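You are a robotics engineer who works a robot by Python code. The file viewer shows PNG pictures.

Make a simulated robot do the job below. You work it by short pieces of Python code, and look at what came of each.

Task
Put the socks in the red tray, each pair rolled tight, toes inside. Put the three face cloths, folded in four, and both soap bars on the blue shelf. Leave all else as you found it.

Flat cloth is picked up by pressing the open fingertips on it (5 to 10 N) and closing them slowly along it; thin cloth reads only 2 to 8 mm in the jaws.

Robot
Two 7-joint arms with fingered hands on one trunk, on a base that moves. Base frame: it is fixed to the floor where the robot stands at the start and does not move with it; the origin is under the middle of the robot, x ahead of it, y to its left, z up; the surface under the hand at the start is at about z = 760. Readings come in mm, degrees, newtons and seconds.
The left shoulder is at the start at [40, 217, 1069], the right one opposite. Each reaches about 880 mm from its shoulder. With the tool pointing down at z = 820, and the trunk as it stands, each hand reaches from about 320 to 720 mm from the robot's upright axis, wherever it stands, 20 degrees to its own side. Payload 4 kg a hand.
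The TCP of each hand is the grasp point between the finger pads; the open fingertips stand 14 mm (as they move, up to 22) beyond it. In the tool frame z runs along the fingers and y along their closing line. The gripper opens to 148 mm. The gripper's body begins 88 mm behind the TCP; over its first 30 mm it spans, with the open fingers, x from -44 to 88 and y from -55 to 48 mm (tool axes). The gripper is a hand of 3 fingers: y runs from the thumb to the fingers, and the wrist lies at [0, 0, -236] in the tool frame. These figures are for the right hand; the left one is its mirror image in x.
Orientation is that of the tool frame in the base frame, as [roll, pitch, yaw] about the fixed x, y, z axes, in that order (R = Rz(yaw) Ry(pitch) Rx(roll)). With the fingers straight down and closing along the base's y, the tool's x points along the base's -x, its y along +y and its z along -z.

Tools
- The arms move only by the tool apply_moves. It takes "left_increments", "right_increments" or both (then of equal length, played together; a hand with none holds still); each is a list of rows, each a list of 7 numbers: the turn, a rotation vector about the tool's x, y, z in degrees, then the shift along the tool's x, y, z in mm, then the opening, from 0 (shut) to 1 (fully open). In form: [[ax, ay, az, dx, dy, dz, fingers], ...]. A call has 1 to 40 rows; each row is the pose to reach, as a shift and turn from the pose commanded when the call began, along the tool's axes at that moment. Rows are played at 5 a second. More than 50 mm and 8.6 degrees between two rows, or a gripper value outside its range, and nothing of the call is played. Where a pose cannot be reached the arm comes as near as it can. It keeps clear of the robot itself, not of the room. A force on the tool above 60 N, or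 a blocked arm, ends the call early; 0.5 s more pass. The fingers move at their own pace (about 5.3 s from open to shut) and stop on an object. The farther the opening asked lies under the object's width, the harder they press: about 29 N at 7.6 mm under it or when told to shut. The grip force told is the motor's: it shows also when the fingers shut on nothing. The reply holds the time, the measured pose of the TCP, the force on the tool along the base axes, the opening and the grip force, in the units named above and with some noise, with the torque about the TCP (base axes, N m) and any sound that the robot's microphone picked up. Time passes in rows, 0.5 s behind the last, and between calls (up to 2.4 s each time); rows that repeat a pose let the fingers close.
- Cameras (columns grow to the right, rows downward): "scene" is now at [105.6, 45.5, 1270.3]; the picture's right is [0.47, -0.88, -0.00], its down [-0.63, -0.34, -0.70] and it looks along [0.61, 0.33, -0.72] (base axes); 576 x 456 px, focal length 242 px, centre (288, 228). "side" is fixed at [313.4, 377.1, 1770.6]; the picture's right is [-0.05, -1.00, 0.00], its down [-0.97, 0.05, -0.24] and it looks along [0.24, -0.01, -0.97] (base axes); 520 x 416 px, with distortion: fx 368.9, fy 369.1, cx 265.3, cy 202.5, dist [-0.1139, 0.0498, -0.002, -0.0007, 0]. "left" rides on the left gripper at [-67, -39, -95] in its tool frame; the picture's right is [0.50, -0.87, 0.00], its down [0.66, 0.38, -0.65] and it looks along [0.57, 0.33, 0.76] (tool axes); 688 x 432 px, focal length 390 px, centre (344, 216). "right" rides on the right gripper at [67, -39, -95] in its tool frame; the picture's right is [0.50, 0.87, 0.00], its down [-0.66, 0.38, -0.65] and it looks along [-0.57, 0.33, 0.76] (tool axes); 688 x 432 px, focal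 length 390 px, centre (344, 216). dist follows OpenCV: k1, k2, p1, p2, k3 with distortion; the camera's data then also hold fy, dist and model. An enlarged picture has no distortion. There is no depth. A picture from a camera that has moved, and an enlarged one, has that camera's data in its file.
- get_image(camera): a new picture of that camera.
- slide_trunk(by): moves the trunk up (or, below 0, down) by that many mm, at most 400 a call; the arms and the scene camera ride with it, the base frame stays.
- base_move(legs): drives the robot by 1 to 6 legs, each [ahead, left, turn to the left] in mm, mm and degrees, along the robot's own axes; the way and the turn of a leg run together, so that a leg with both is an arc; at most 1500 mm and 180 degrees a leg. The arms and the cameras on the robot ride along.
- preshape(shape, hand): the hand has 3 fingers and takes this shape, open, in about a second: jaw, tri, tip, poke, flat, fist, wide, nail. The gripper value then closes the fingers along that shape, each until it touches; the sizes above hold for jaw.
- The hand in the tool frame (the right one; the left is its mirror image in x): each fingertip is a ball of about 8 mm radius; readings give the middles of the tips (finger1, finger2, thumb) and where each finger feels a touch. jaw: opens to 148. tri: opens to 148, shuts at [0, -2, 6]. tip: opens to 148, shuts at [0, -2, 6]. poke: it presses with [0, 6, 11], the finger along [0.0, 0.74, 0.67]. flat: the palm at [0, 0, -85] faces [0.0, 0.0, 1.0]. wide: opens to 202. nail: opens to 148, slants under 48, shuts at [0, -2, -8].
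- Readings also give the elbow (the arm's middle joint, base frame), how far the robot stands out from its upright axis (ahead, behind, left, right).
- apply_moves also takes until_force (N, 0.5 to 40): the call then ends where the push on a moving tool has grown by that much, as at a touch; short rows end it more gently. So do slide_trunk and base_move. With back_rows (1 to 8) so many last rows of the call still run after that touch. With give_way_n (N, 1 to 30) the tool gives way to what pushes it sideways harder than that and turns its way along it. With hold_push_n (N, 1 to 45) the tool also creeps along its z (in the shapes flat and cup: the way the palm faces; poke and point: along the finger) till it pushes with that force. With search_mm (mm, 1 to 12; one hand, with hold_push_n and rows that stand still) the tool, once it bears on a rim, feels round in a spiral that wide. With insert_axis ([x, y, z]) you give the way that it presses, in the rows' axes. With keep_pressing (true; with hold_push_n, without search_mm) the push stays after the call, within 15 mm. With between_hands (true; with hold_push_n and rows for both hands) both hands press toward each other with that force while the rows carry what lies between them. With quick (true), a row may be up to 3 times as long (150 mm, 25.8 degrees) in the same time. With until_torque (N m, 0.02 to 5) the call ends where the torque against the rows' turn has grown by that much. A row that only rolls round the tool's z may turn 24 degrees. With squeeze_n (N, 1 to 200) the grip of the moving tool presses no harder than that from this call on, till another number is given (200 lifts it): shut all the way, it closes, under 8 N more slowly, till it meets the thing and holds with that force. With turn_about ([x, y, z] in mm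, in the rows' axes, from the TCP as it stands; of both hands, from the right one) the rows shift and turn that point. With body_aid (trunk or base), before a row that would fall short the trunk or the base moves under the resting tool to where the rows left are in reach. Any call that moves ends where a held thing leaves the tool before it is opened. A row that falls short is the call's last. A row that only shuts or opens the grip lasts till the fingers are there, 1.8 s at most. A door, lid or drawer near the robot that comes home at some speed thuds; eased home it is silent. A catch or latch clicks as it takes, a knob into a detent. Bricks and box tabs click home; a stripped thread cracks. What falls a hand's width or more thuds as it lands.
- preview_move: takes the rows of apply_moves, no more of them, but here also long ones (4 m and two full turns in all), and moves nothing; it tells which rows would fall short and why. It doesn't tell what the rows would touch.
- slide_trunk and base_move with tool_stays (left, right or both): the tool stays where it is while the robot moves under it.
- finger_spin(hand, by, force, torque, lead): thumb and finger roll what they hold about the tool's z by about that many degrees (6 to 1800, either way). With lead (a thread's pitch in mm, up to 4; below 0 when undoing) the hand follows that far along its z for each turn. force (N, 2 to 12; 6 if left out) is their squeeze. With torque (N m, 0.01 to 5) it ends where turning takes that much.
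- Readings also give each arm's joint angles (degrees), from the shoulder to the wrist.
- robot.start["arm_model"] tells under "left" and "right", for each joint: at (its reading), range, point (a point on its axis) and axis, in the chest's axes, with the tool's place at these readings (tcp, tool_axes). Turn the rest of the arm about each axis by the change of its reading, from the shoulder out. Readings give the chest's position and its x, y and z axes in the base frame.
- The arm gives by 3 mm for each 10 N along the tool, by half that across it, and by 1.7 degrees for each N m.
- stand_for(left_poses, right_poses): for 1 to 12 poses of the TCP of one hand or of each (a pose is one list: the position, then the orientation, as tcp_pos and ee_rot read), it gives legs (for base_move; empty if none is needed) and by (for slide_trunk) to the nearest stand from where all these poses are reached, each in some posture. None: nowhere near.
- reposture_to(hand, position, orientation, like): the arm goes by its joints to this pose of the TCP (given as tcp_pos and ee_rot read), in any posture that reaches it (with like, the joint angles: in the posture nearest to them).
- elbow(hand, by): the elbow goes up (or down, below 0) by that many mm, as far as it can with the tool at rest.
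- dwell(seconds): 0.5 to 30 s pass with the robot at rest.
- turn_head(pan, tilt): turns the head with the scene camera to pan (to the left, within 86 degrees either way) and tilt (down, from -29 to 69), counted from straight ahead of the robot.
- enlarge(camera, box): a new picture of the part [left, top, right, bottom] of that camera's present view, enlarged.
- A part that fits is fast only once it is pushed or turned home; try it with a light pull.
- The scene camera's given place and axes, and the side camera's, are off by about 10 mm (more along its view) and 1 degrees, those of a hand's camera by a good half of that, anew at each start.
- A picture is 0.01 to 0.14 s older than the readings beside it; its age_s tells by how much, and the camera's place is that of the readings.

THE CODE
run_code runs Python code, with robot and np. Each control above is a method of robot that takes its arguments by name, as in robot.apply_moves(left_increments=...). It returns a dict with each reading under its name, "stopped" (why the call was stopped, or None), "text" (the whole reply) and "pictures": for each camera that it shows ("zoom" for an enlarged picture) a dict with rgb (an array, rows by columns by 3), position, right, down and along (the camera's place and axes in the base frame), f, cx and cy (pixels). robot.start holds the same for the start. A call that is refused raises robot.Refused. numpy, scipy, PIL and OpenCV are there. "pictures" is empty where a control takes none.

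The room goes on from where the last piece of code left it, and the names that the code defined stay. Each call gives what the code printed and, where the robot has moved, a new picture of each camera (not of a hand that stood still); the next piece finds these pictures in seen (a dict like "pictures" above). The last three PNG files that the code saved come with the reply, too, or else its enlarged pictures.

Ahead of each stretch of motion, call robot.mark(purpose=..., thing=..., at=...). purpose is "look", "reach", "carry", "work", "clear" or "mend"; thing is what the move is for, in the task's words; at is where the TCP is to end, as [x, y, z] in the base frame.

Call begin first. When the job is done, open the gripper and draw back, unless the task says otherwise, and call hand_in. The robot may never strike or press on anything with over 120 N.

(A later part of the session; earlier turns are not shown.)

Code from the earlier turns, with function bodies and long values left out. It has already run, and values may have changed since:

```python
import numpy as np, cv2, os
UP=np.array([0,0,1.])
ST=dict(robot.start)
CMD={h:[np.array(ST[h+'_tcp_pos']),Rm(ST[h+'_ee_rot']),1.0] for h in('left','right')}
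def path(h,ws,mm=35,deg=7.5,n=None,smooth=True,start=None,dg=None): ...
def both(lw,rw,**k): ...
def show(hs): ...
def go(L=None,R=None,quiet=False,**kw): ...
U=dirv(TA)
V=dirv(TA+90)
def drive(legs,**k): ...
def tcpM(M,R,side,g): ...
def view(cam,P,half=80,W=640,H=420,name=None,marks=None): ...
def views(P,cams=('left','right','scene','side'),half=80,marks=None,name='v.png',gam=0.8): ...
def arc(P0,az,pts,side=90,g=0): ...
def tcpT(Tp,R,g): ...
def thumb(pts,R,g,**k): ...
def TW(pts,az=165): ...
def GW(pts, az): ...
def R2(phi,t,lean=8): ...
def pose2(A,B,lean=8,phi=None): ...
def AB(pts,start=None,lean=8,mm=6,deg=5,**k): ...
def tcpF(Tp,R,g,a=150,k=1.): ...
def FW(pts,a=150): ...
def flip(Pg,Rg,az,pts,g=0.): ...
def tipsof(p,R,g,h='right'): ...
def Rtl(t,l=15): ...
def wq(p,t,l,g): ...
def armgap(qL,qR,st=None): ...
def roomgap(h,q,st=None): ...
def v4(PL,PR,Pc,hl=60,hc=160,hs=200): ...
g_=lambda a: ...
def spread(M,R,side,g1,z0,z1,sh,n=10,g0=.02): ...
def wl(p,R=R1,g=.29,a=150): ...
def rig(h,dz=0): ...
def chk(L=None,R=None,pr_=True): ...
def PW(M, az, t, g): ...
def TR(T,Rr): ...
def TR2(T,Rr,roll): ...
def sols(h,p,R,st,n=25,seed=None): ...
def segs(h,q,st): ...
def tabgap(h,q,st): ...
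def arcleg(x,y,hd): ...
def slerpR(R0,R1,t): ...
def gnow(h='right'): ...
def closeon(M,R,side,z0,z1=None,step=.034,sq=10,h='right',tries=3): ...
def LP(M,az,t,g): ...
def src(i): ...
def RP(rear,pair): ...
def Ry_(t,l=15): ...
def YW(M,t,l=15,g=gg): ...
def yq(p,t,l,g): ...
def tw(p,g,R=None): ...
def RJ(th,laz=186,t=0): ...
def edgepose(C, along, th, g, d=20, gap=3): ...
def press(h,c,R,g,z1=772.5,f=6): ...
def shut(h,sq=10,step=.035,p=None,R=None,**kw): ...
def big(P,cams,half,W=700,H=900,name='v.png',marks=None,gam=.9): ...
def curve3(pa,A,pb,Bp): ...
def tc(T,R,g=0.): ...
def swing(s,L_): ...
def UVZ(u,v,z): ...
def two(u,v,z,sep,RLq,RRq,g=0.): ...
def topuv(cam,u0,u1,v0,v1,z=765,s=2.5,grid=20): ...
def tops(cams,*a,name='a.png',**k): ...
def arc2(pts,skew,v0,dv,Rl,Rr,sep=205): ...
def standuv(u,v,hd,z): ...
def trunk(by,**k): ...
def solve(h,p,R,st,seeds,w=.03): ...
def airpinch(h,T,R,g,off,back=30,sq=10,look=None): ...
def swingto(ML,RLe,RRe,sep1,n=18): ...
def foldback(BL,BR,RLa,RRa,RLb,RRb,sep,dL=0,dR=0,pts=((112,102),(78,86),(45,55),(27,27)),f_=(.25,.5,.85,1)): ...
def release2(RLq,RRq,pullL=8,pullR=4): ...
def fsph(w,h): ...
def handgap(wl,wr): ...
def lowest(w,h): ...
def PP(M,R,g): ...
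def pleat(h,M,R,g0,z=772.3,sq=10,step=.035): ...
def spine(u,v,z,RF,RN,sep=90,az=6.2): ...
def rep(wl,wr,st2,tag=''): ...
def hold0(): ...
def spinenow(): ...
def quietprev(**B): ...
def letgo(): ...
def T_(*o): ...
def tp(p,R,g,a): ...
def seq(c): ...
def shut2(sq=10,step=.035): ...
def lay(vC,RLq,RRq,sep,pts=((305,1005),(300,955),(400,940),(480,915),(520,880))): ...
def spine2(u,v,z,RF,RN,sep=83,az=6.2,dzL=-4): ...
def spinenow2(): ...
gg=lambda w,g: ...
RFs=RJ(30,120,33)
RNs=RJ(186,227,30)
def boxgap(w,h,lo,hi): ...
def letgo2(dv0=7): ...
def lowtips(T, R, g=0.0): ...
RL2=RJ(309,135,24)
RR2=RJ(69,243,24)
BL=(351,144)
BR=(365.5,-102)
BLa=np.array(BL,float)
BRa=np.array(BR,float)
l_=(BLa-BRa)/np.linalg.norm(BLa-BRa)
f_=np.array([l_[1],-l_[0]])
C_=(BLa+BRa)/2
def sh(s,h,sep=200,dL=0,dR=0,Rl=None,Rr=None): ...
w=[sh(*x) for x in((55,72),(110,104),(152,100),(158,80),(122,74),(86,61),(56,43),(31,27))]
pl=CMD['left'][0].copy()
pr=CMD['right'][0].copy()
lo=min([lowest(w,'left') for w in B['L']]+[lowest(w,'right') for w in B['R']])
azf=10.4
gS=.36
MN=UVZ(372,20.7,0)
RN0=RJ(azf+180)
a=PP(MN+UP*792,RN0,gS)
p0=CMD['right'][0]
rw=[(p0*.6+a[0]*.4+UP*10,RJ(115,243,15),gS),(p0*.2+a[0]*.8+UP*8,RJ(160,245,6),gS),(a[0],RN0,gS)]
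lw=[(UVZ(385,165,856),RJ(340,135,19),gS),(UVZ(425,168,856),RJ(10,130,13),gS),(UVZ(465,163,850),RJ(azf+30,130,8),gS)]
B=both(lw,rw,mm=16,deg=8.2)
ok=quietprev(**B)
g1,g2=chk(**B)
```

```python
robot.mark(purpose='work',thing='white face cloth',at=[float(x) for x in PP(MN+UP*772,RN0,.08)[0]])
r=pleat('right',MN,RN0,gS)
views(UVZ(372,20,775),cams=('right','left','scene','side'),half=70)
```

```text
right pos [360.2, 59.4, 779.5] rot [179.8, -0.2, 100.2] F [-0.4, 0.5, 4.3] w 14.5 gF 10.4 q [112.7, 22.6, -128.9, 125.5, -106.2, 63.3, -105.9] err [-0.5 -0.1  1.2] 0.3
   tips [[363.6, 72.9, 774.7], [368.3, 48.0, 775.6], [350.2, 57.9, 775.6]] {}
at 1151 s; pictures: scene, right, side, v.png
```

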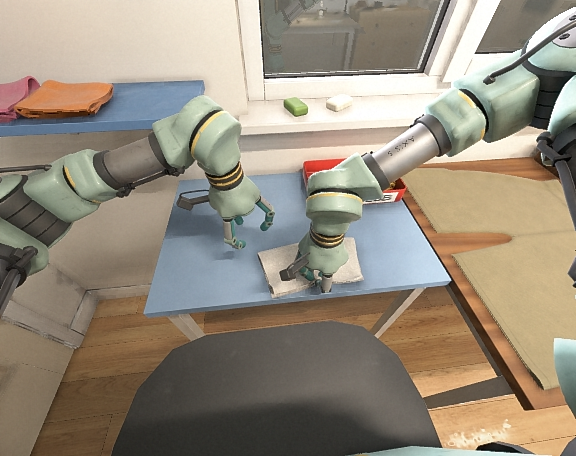

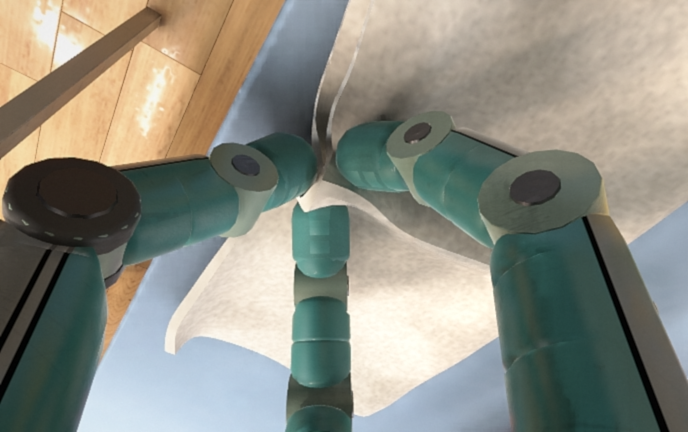

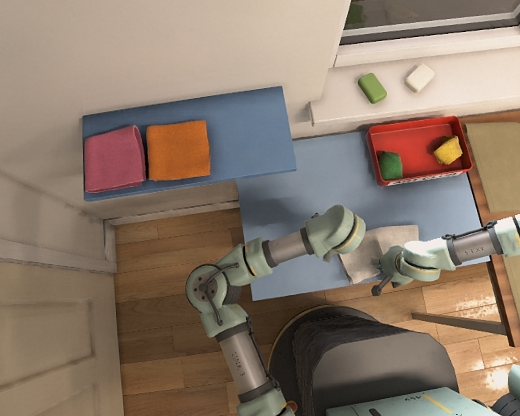

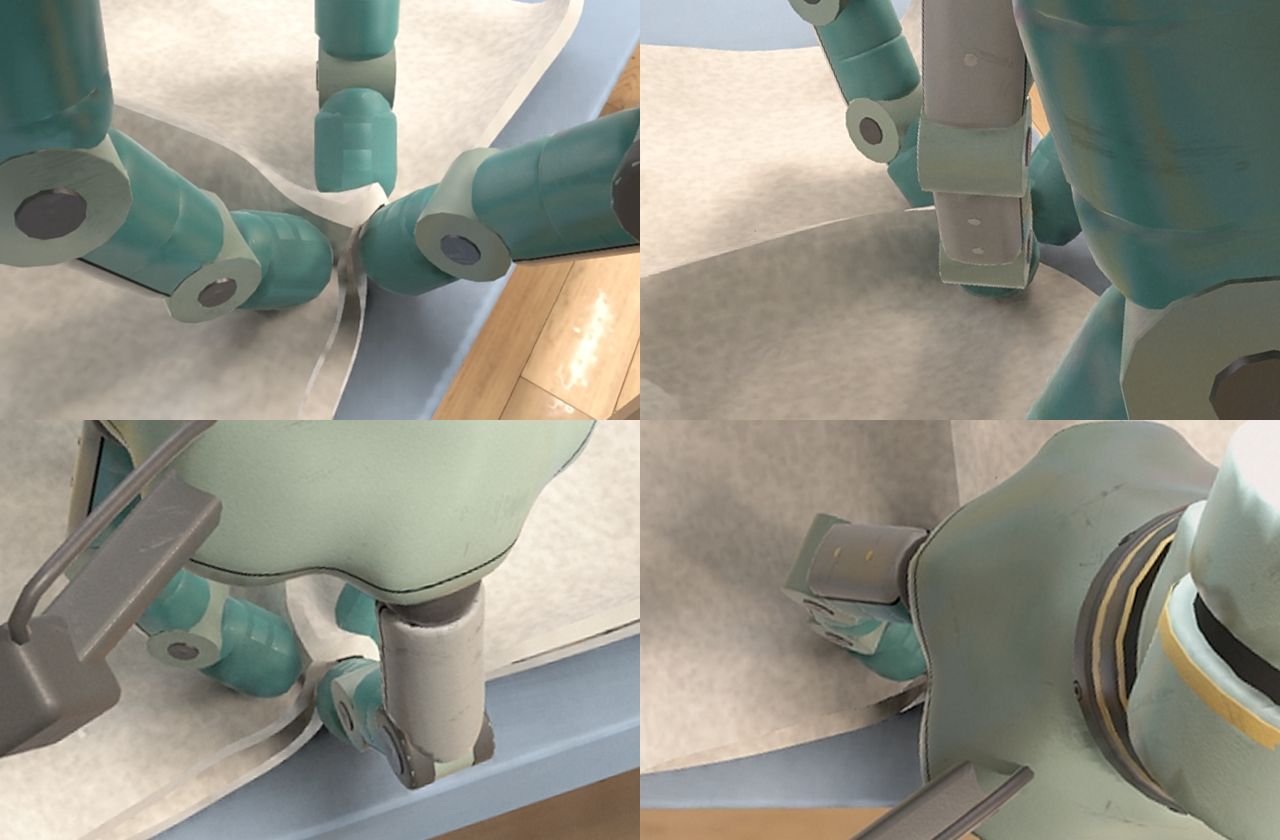

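```python
RN1=RJ(azf+180,256,35);a=PP(MN+UP*786,RN1,.08)
P=path('right',[(PP(MN+UP*779,RN0,.08)[0],RN0,0.),(a[0],RN1,0.)],mm=8,deg=6)
ok=quietprev(R=P);print(ok,chk(R=P),min(lowest((w[0],w[1],.1),'right') for w in P))
if ok=='ok':
    robot.mark(purpose='work',thing='white face cloth',at=[float(x) for x in a[0]])
    r=go(R=P)
    tops(('scene','side'),320,560,-130,170,z=770,s=3)
```

```text
arms (62, 'wrist', 'wrist2', 0) room (67, 'palm', 'table', 'right', 6) qL [  81.   22.  -74.  105. -139.  120.   74.] qR [ 102.   51. -125.  136. -130.   40.  -98.]
ok (62, 67) 769.2
["right joints allow a turn about the tool's z of: [340.0, -100.0]"]
t 1152.7
right pos [360.2, 55.3, 788.9] rot [164.0, -31.6, 104.9] F [-0.1, 0.1, 1.3] w 14.2 gF 10.1 q [102.1, 51.8, -124.8, 137.2, -130.7, 40.2, -98.1] err [ 0.2 -1.4 -0.4] 0.2
   tips [[364.3, 68.6, 792.9], [369.2, 47.7, 780.4], [351.4, 56.1, 784.5]] {}
at 1153 s; pictures: scene, right, side, a.png
```

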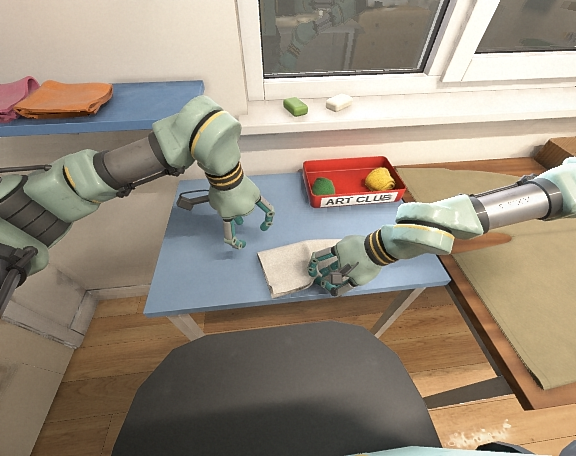

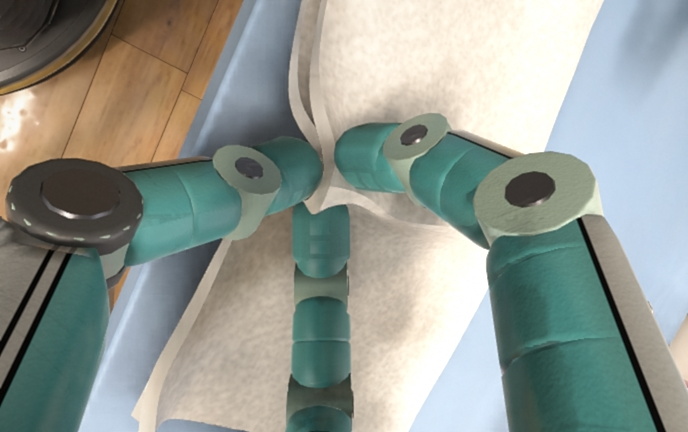

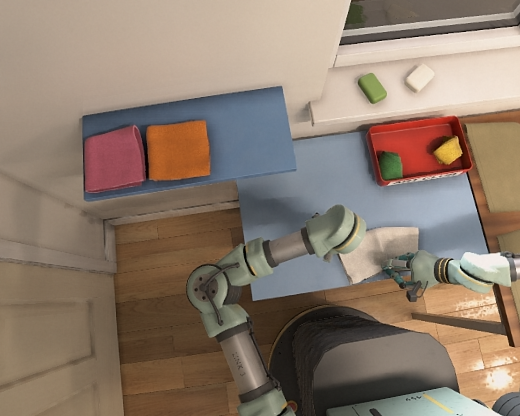

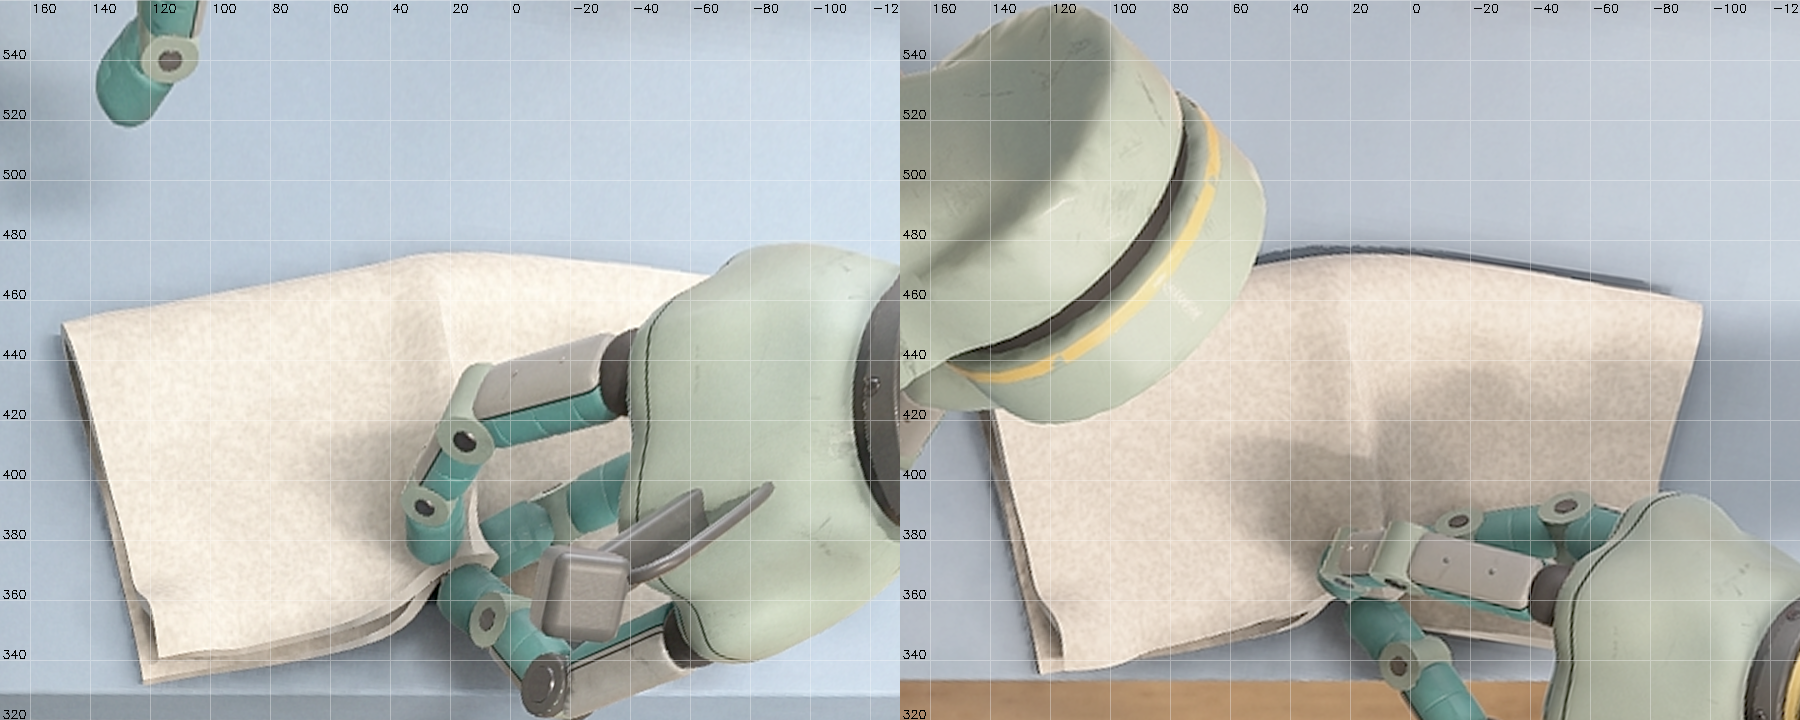

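```python
MF=UVZ(456,25.3,0);RF0=RJ(9);gF=.48
P=path('left',[PP(MF+V*50+UP*828,RJ(18,130,3),.42),PP(MF+UP*806,RF0,gF),PP(MF+UP*786,RF0,gF)],mm=16,dg=.036)
g1,g2=chk(L=P+[PP(MF+UP*770,RF0,gF)]);ok=quietprev(L=P)
hg=min(handgap(w,gg(CMD['right'],.06)) for w in P+[PP(MF+UP*770,RF0,gF)]);print(ok,hg)
RF1=RJ(39);T0=UVZ(454,25.2,777.5)
print(handgap((T0+V*6+UP*6,RF1,.22),gg(CMD['right'],.06)))
if ok=='ok' and hg>12 and g1>25:
    robot.mark(purpose='reach',thing='white face cloth',at=[float(x) for x in PP(MF+UP*772,RF0,gF)[0]])
    r=go(L=P,quiet=True)
    press('left',PP(MF+UP*770,RF0,gF)[0],RF0,gF,z1=774,f=5)
```

```text
arms (52, 'palm', 'palm', 10) room (71, 'wrist2', 'shelf', 'left', 0) qL [  81.   -3.  -87.   73. -135.  111.   43.] qR [ 102.   52. -125.  137. -131.   40.  -98.]
ok 40
18
STOPPED stopped in row 4 (left hand): the force on the tool changed by as much as was asked; the commanded pose now lies on the row's line, as far along as the tool got off: []
left pos [471.7, 78.4, 780.7] rot [179.8, 0.2, -81.2] F [0.1, 0.8, 3.4] w 70.5 gF 0.1 q [83.0, -3.3, -87.6, 74.2, -133.6, 110.8, 44.2] err [0.  0.1 1. ] 0.0
   tips [[443.9, 112.8, 774.8], [455.3, 38.9, 774.5], [514.0, 85.2, 773.5]] {}
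at 1157 s; pictures: scene, left, side
```

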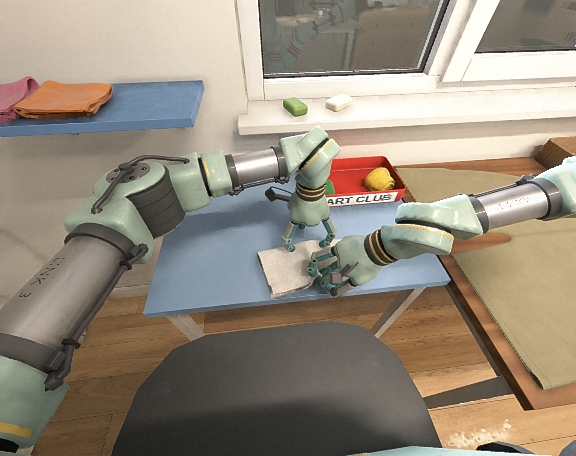

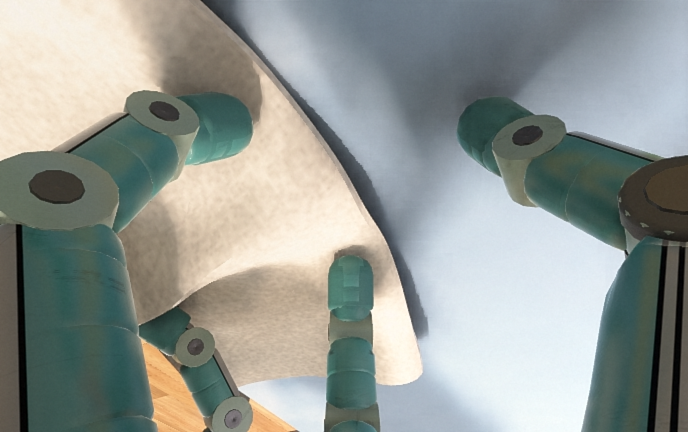

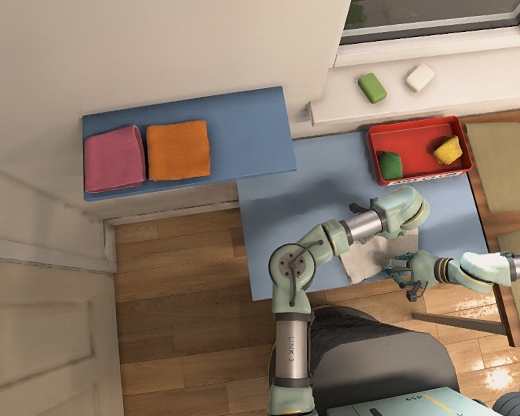

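```python
M_=np.array([MF[0],MF[1],773.])
P=[[tcpM(M_,RF0,90,gF),RF0,gF]]+[[tcpM(M_,RF0,90,g+.02),RF0,g] for g in np.arange(gF-.035,.19,-.035)]+[[tcpM(M_,RF0,90,.18),RF0,.18]]
robot.mark(purpose='work',thing='white face cloth',at=[float(x) for x in P[-1][0]])
r=go(L=P,squeeze_n=10)
views(UVZ(455,25,778),cams=('left','scene'),half=70)
```

```text
["left joints allow a turn about the tool's z of: [230.0, -140.0]"]
t 1160.2
left pos [461.0, 75.8, 780.0] rot [-179.8, -0.3, -81.2] F [0.0, 0.5, 3.0] w 27.8 gF 6.2 q [82.5, -2.6, -87.3, 77.6, -134.2, 110.7, 46.9] err [-0.1 -0.3  1. ] 0.4
   tips [[447.0, 93.7, 774.5], [454.1, 56.2, 775.6], [479.6, 78.5, 774.0]] {}
at 1161 s; pictures: scene, left, side, v.png
```

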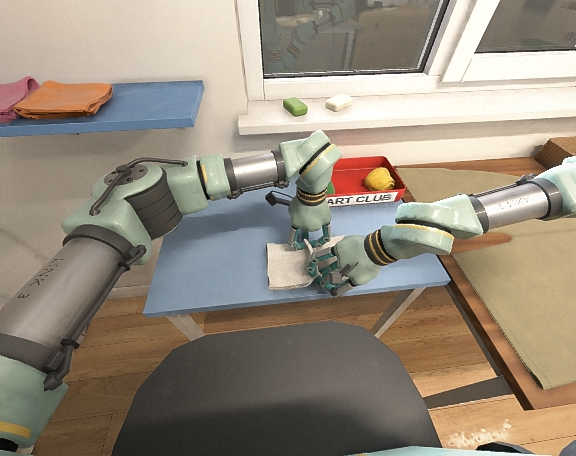

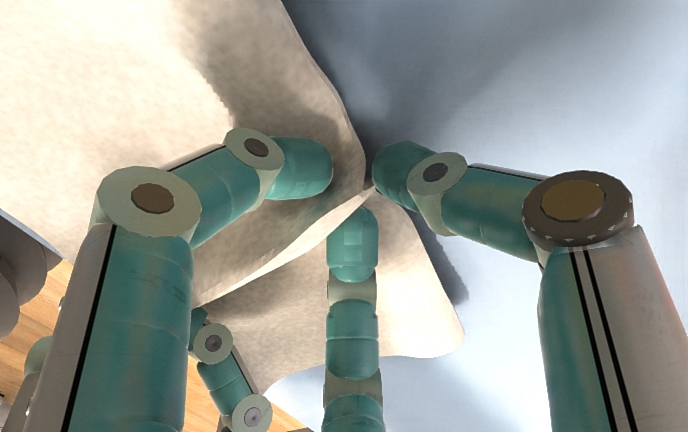

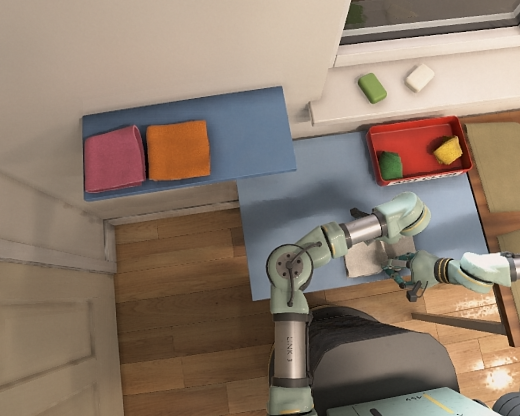

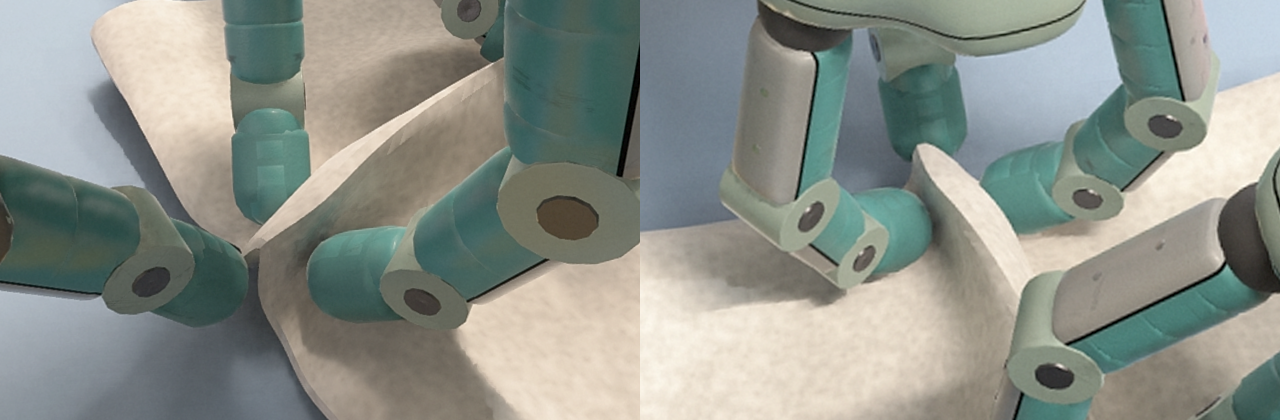

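```python
P=path('left',[(UVZ(466,27,783),RJ(15),.215),(UVZ(462,30,784.5),RJ(26),.25),(UVZ(454,31.7,784),RF1,.25)],mm=5,deg=6,dg=.036,smooth=False)
p0=P[-1][0];p1=UVZ(452.5,27.5,782.5);gs=np.arange(.215,.07,-.035)
P2=[[p0+(p1-p0)*(k+1)/len(gs),RF1,g] for k,g in enumerate(gs)]+[[p1,RF1,0.]]*3
print(min(handgap(gg(w,max(w[2],.1)),gg(CMD['right'],.06)) for w in P+P2))
robot.mark(purpose='work',thing='white face cloth',at=[float(x) for x in p1])
r=go(L=P+P2,squeeze_n=10);hold0()
print(spinenow2())
views(UVZ(455,25,778),cams=('left','scene'),half=70)
```

```text
17
['left_mean force: [0.32, 0.86, 1.38]', 'right_mean force: [0.11, -0.1, 1.19]', "left joints allow a turn about the tool's z of: [260.0, -110.0]"]
t 1164.4
left pos [446.4, 76.2, 782.8] rot [-179.8, -0.1, -51.2] F [-0.1, 1.0, 2.0] w 20.9 gF 10.0 q [80.1, -2.0, -83.9, 81.6, -140.0, 116.3, 76.6] err [-0.5 -0.   0.3] 0.3
   tips [[434.6, 82.1, 778.8], [447.9, 63.8, 780.3], [457.5, 85.0, 778.3]] {}
(array([411.6,  23.2, 783. ]), 13.3, 82.6)
at 1164 s; pictures: scene, left, side, v.png
```

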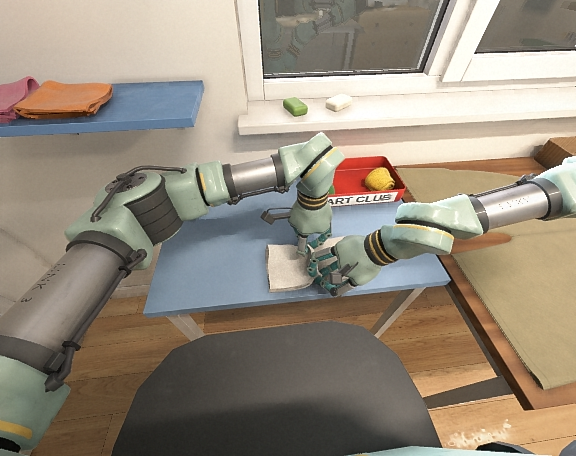

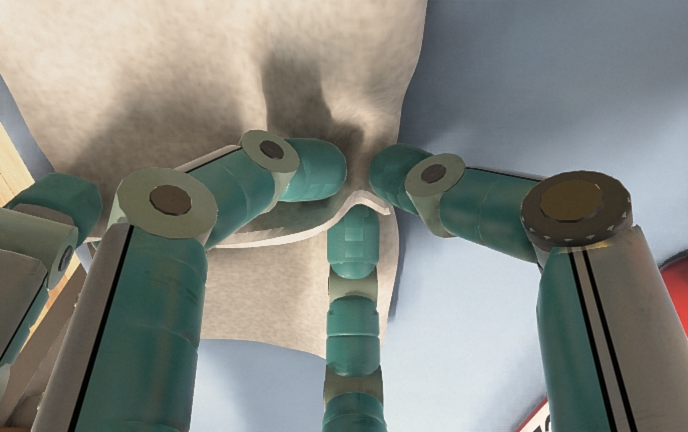

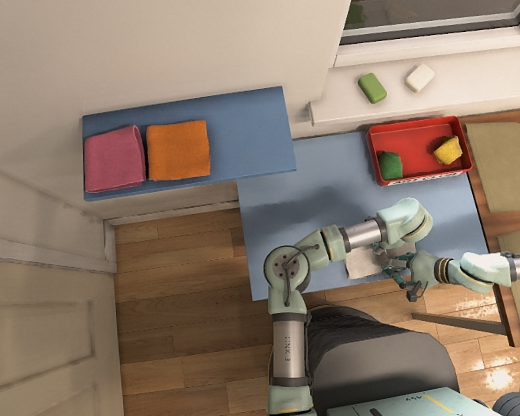

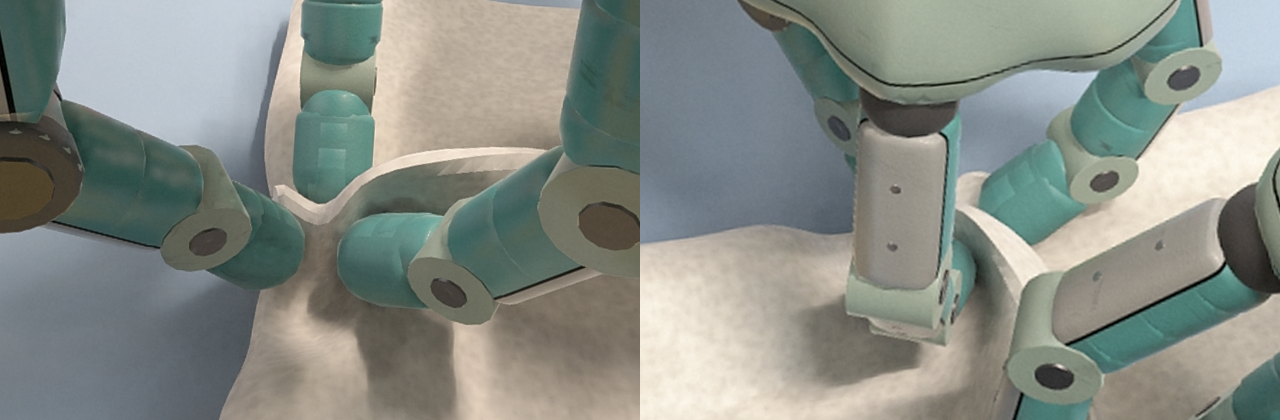

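```python
RF=RJ(30,115,40);RN=RJ(186,227,26)
w=[spine2(u,v,z,slerpR(RF1,RF,k),slerpR(RN1,RN,k),sep=s,az=az,dzL=dz) for u,v,z,k,s,az,dz in((412,23.5,800,0.08,82,12,-6),(416,26,850,.45,82.5,9,-3),(422,32,900,.8,82.5,6.2,-2),(430,40,950,1,82.5,5,-2))]
B=both([a for a,b in w],[b for a,b in w],mm=14)
ok=quietprev(**B);g1,g2=chk(**B);hg=min(handgap(gg(a,.1),gg(b,.05)) for a,b in zip(B['L'],B['R']));print(ok,hg)
if ok=='ok' and hg>10:
    robot.mark(purpose='work',thing='white face cloth',at=[float(x) for x in B['R'][-1][0]])
    r=go(**B)
    print(spinenow2())
    views(UVZ(430,40,895),cams=('right','left','scene','side'),half=120)
```

```text
arms (29, 'palm', 'palm', 0) room (81, 'palm', 'table', 'right', 0) qL [  75.   17.  -56.  108. -136.  100.   77.] qR [ 129.   37. -114.  137. -107.   64.  -98.]
ok 15
["left joints allow a turn about the tool's z of: [270.0, -120.0]", "right joints allow a turn about the tool's z of: [320.0, -80.0]"]
t 1168.0
left pos [462.0, 93.1, 951.4] rot [176.0, -40.2, -58.7] F [-1.0, 1.2, 0.2] w 19.1 gF 9.7 q [75.0, 16.3, -55.9, 109.4, -136.7, 100.2, 77.5] err [-1.   0.7 -0. ] 0.4
   tips [[454.5, 96.0, 942.9], [463.4, 79.6, 955.8], [475.7, 97.2, 947.3]] {}
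right pos [373.7, 78.8, 952.6] rot [159.8, -16.7, 98.8] F [0.7, -0.4, 0.0] w 14.2 gF 10.3 q [129.9, 38.2, -113.7, 137.8, -107.4, 64.1, -97.1] err [-0.  -1.5 -0.5] 0.2
   tips [[379.3, 92.1, 954.0], [382.3, 68.3, 947.4], [366.5, 79.8, 947.5]] {}
(array([429.4,  39.4, 949.7]), 7.3, 84.5)
at 1169 s; pictures: scene, right, left, side, v.png
```

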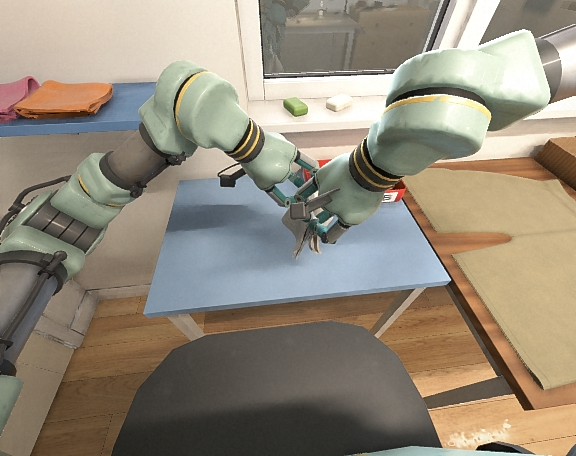

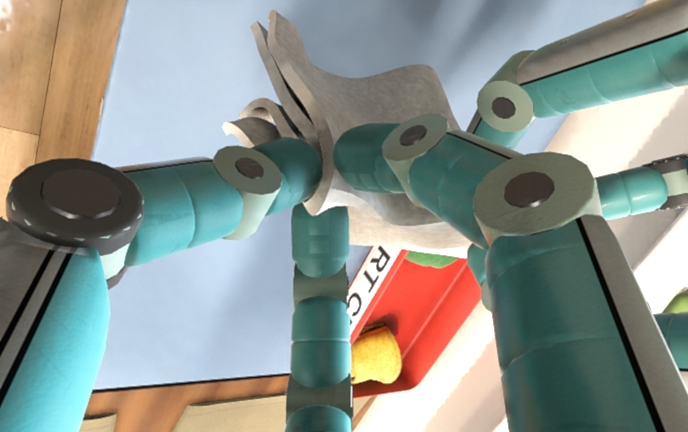

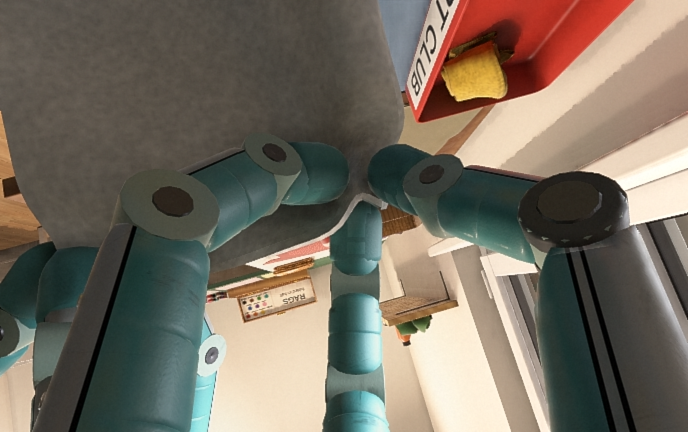

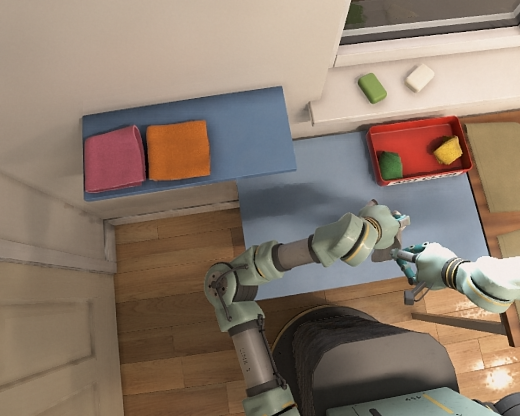

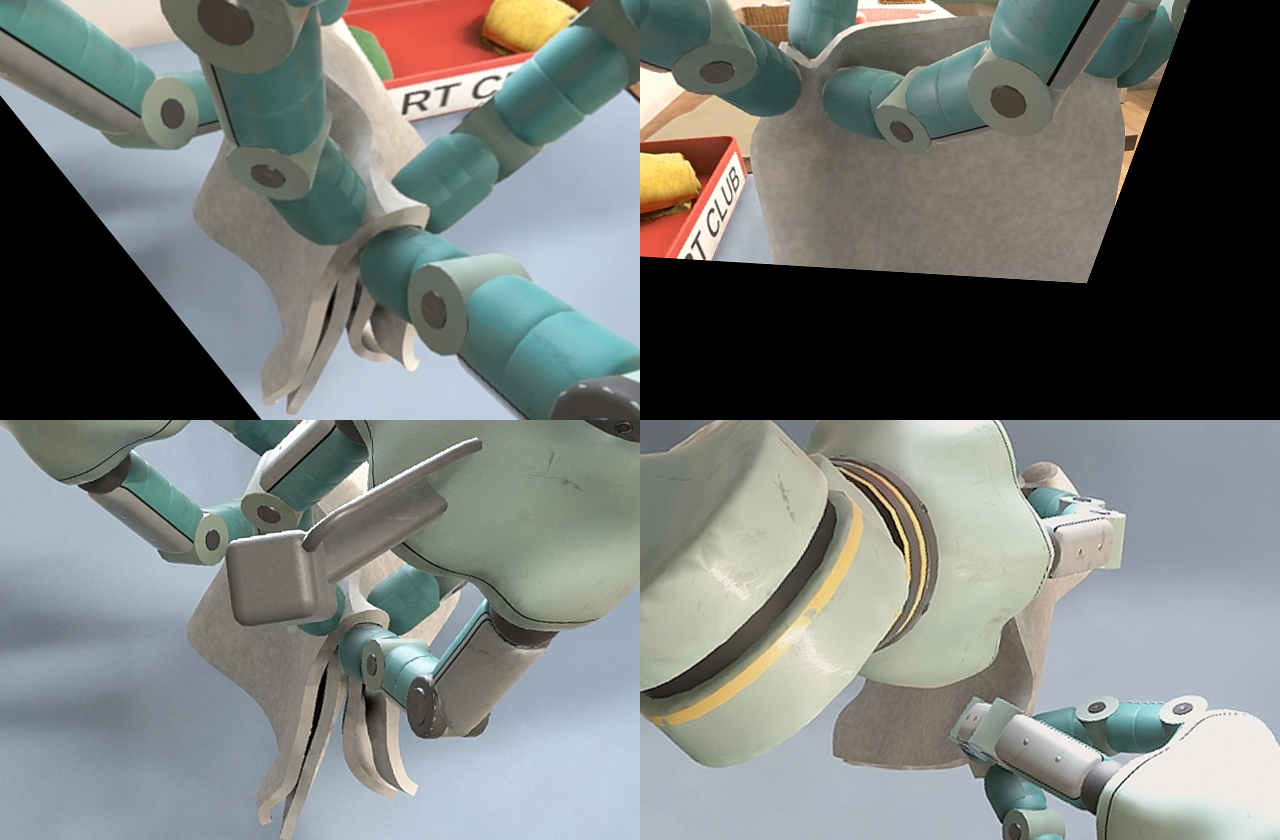

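```python
robot.mark(purpose='carry',thing='white face cloth',at=[float(x) for x in CMD['right'][0]+UP*125])
trunk(125);hold0();print(spinenow2(),ST['robot x, y, heading'])
w2=[spine2(u,v,z,slerpR(RF,RFs,k),slerpR(RN,RNs,k),sep=s,az=5.3,dzL=-2*(1-k)) for u,v,z,k,s in((520,80,1082,.3,82),(600,125,1082,.6,81),(650,150,1077,1,80.5),(652,220,1070,1,80.5),(652,300,1070,1,80.5),(652,391,1072,1,80.5))]
B=both([a for a,b in w2],[b for a,b in w2],mm=20)
print(len(B['L']),quietprev(**B),chk(**B),min(handgap(gg(a,.1),gg(b,.05)) for a,b in zip(B['L'],B['R'])))
```

```text
None [-24.8, 125.6, 1185.7]
(array([ 429.8,   39.6, 1072. ]), 7.3, 84.2) [-28.5, 127.5, 6.0]
arms (12, 'fore', 'cam', 24) room (55, 'cam', 'shelf', 'left', 17) qL [  94.   24.  -64.   23. -119.  110.  -11.] qR [ 100.  -22.  -90.   39. -114.   76. -138.]
25 right hand would fall short: row 25 (row 25: joint 2 at its end (1 is at the shoulder); short by 11.0 mm and 0.0 degrees; no clear posture reaches the (12, 55) 14
at 1171 s; pictures: scene, right, left, side
```

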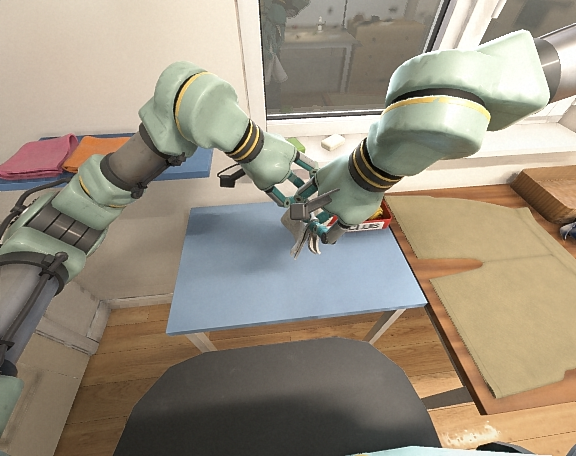

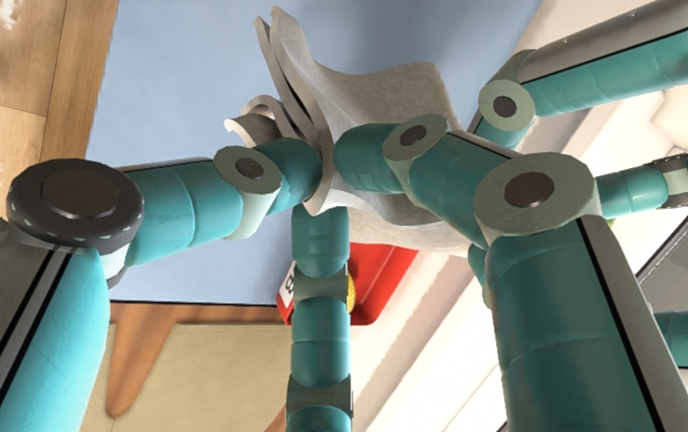

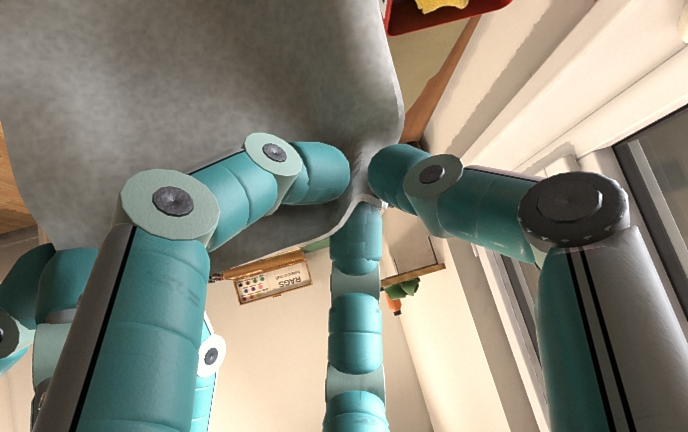

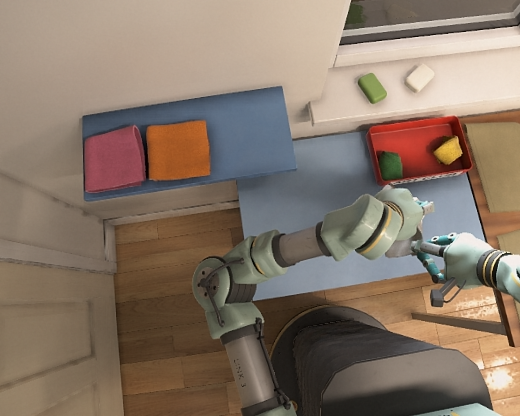

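```python
w2=[spine2(u,v,z,slerpR(RF,RFs,k),slerpR(RN,RNs,k),sep=s,az=5.3,dzL=-2*(1-k)) for u,v,z,k,s in((520,80,1082,.3,82),(600,120,1082,.6,81),(654,145,1077,1,80.5),(657,215,1069,1,80.5),(657,252,1069,1,80.5))]
B=both([a for a,b in w2],[b for a,b in w2],mm=20)
ok=quietprev(**B);g1,g2=chk(**B);print(ok)
if ok=='ok' and g1>25:
    robot.mark(purpose='carry',thing='white face cloth',at=[float(x) for x in PP(UVZ(611,392,1070),RNs,.08)[0]])
    r=go(**B);print(spinenow2())
    tops(('side',),560,810,130,480,z=1055,s=3)
```

```text
arms (37, 'palm', 'palm', 12) room (54, 'cam', 'shelf', 'left', 16) qL [  89.   18.  -60.   40. -121.  102.   13.] qR [ 111.   -1. -110.   68.  -93.   62. -129.]
ok
["left joints allow a turn about the tool's z of: [190.0, -170.0]", "right joints allow a turn about the tool's z of: [300.0, -40.0]"]
t 1176.0
left pos [663.5, 328.0, 1073.9] rot [179.8, -32.9, -59.4] F [-0.2, 0.5, 1.0] w 15.9 gF 10.2 q [89.7, 19.9, -62.9, 44.6, -119.0, 101.0, 17.0] err [-1.3  0.7  1.1] 0.5
   tips [[656.5, 331.7, 1064.7], [664.8, 315.0, 1076.0], [676.3, 332.4, 1071.0]] {}
right pos [576.0, 316.8, 1073.0] rot [156.7, -19.0, 100.3] F [0.1, -1.0, 0.5] w 14.2 gF 10.1 q [111.6, 0.1, -109.0, 70.1, -94.0, 62.9, -127.7] err [-1.4  1.4  1.4] 0.4
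   tips [[581.4, 330.1, 1075.2], [584.9, 306.6, 1067.7], [569.0, 317.9, 1067.7]] {}
(array([ 655.7,  253. , 1071. ]), 5.5, 83.1)
at 1176 s; pictures: scene, right, left, side, a.png
```

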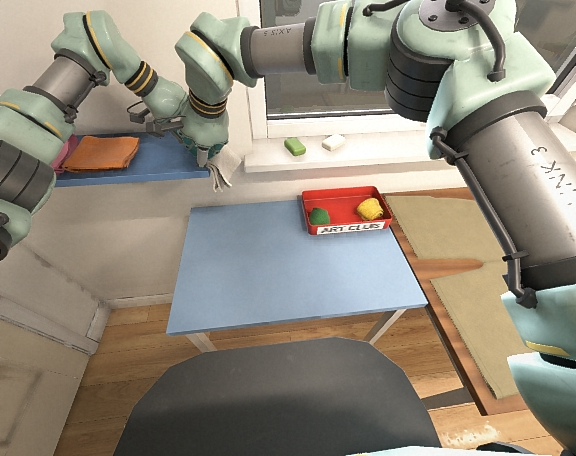

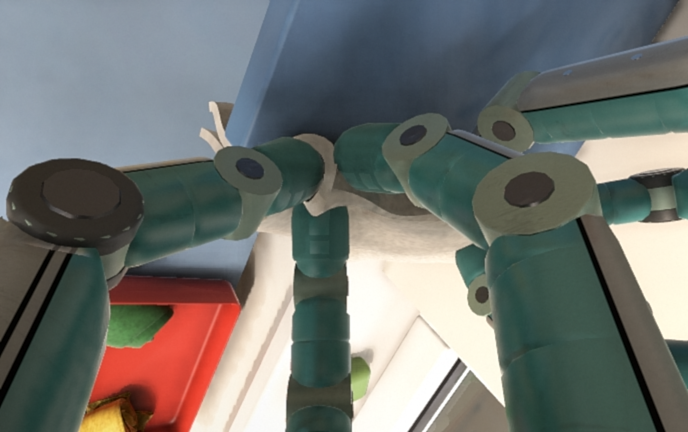

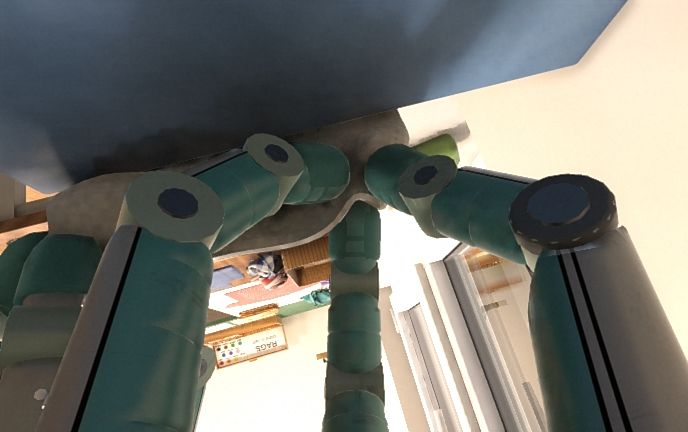

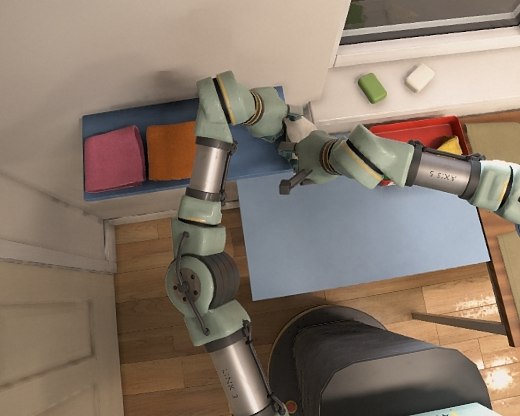

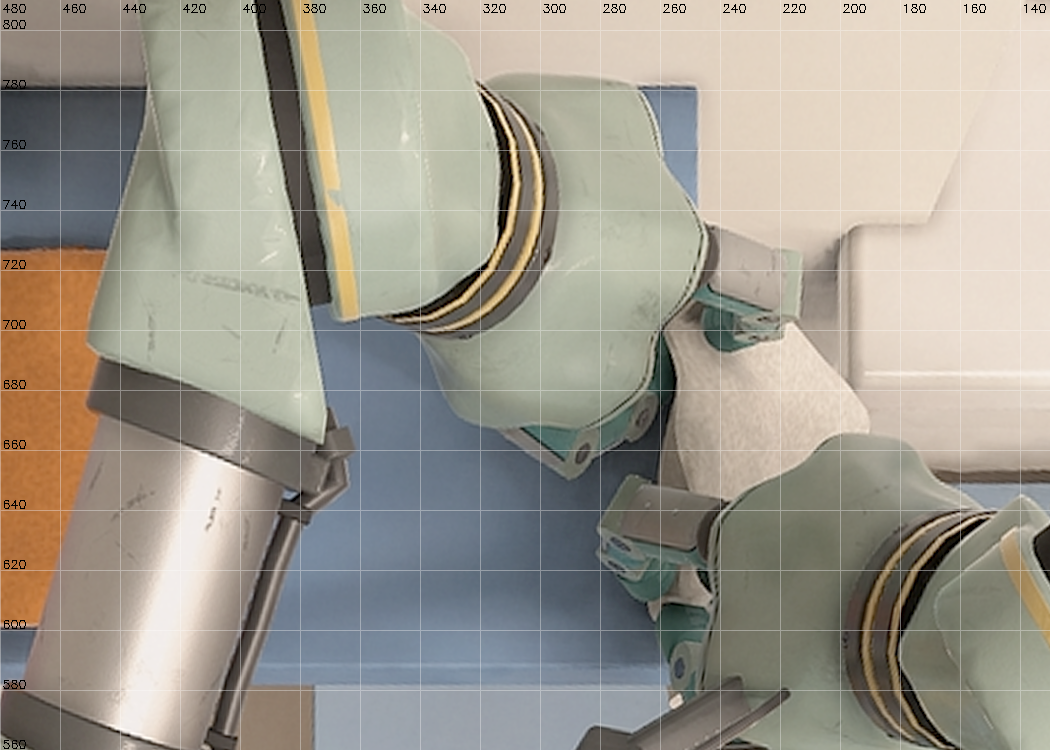

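```python
d=391-spinenow2()[0][1]
drive([[-3,float(d)+2,0]]);hold0();show(['left','right']);print(spinenow2())
tops(('side',),560,810,220,560,z=1055,s=3)
```

```text
None [-48.1, 262.0, 6.0] [-41.8, 264.6, 1185.6]
left pos [645.9, 465.4, 1073.8] rot [179.8, -32.9, -59.5] F [-0.6, 1.0, 2.1] w 14.5 gF 10.1 q [89.8, 19.8, -62.9, 44.3, -118.9, 101.0, 16.8] err [0. 0. 0.] 0.0
   tips [[638.9, 469.1, 1064.6], [647.2, 452.4, 1075.9], [658.0, 469.7, 1070.1]] {}
right pos [558.2, 454.0, 1073.5] rot [156.6, -19.1, 100.4] F [0.6, -0.3, 0.8] w 14.2 gF 10.4 q [111.6, 0.1, -108.9, 70.0, -94.0, 62.9, -127.8] err [0. 0. 0.] 0.0
   tips [[563.5, 467.3, 1075.8], [567.1, 443.9, 1068.2], [551.2, 455.1, 1068.2]] {}
(array([ 652.8,  391.5, 1071.1]), 5.6, 83.1)
at 1178 s; pictures: scene, right, left, side, a.png
```

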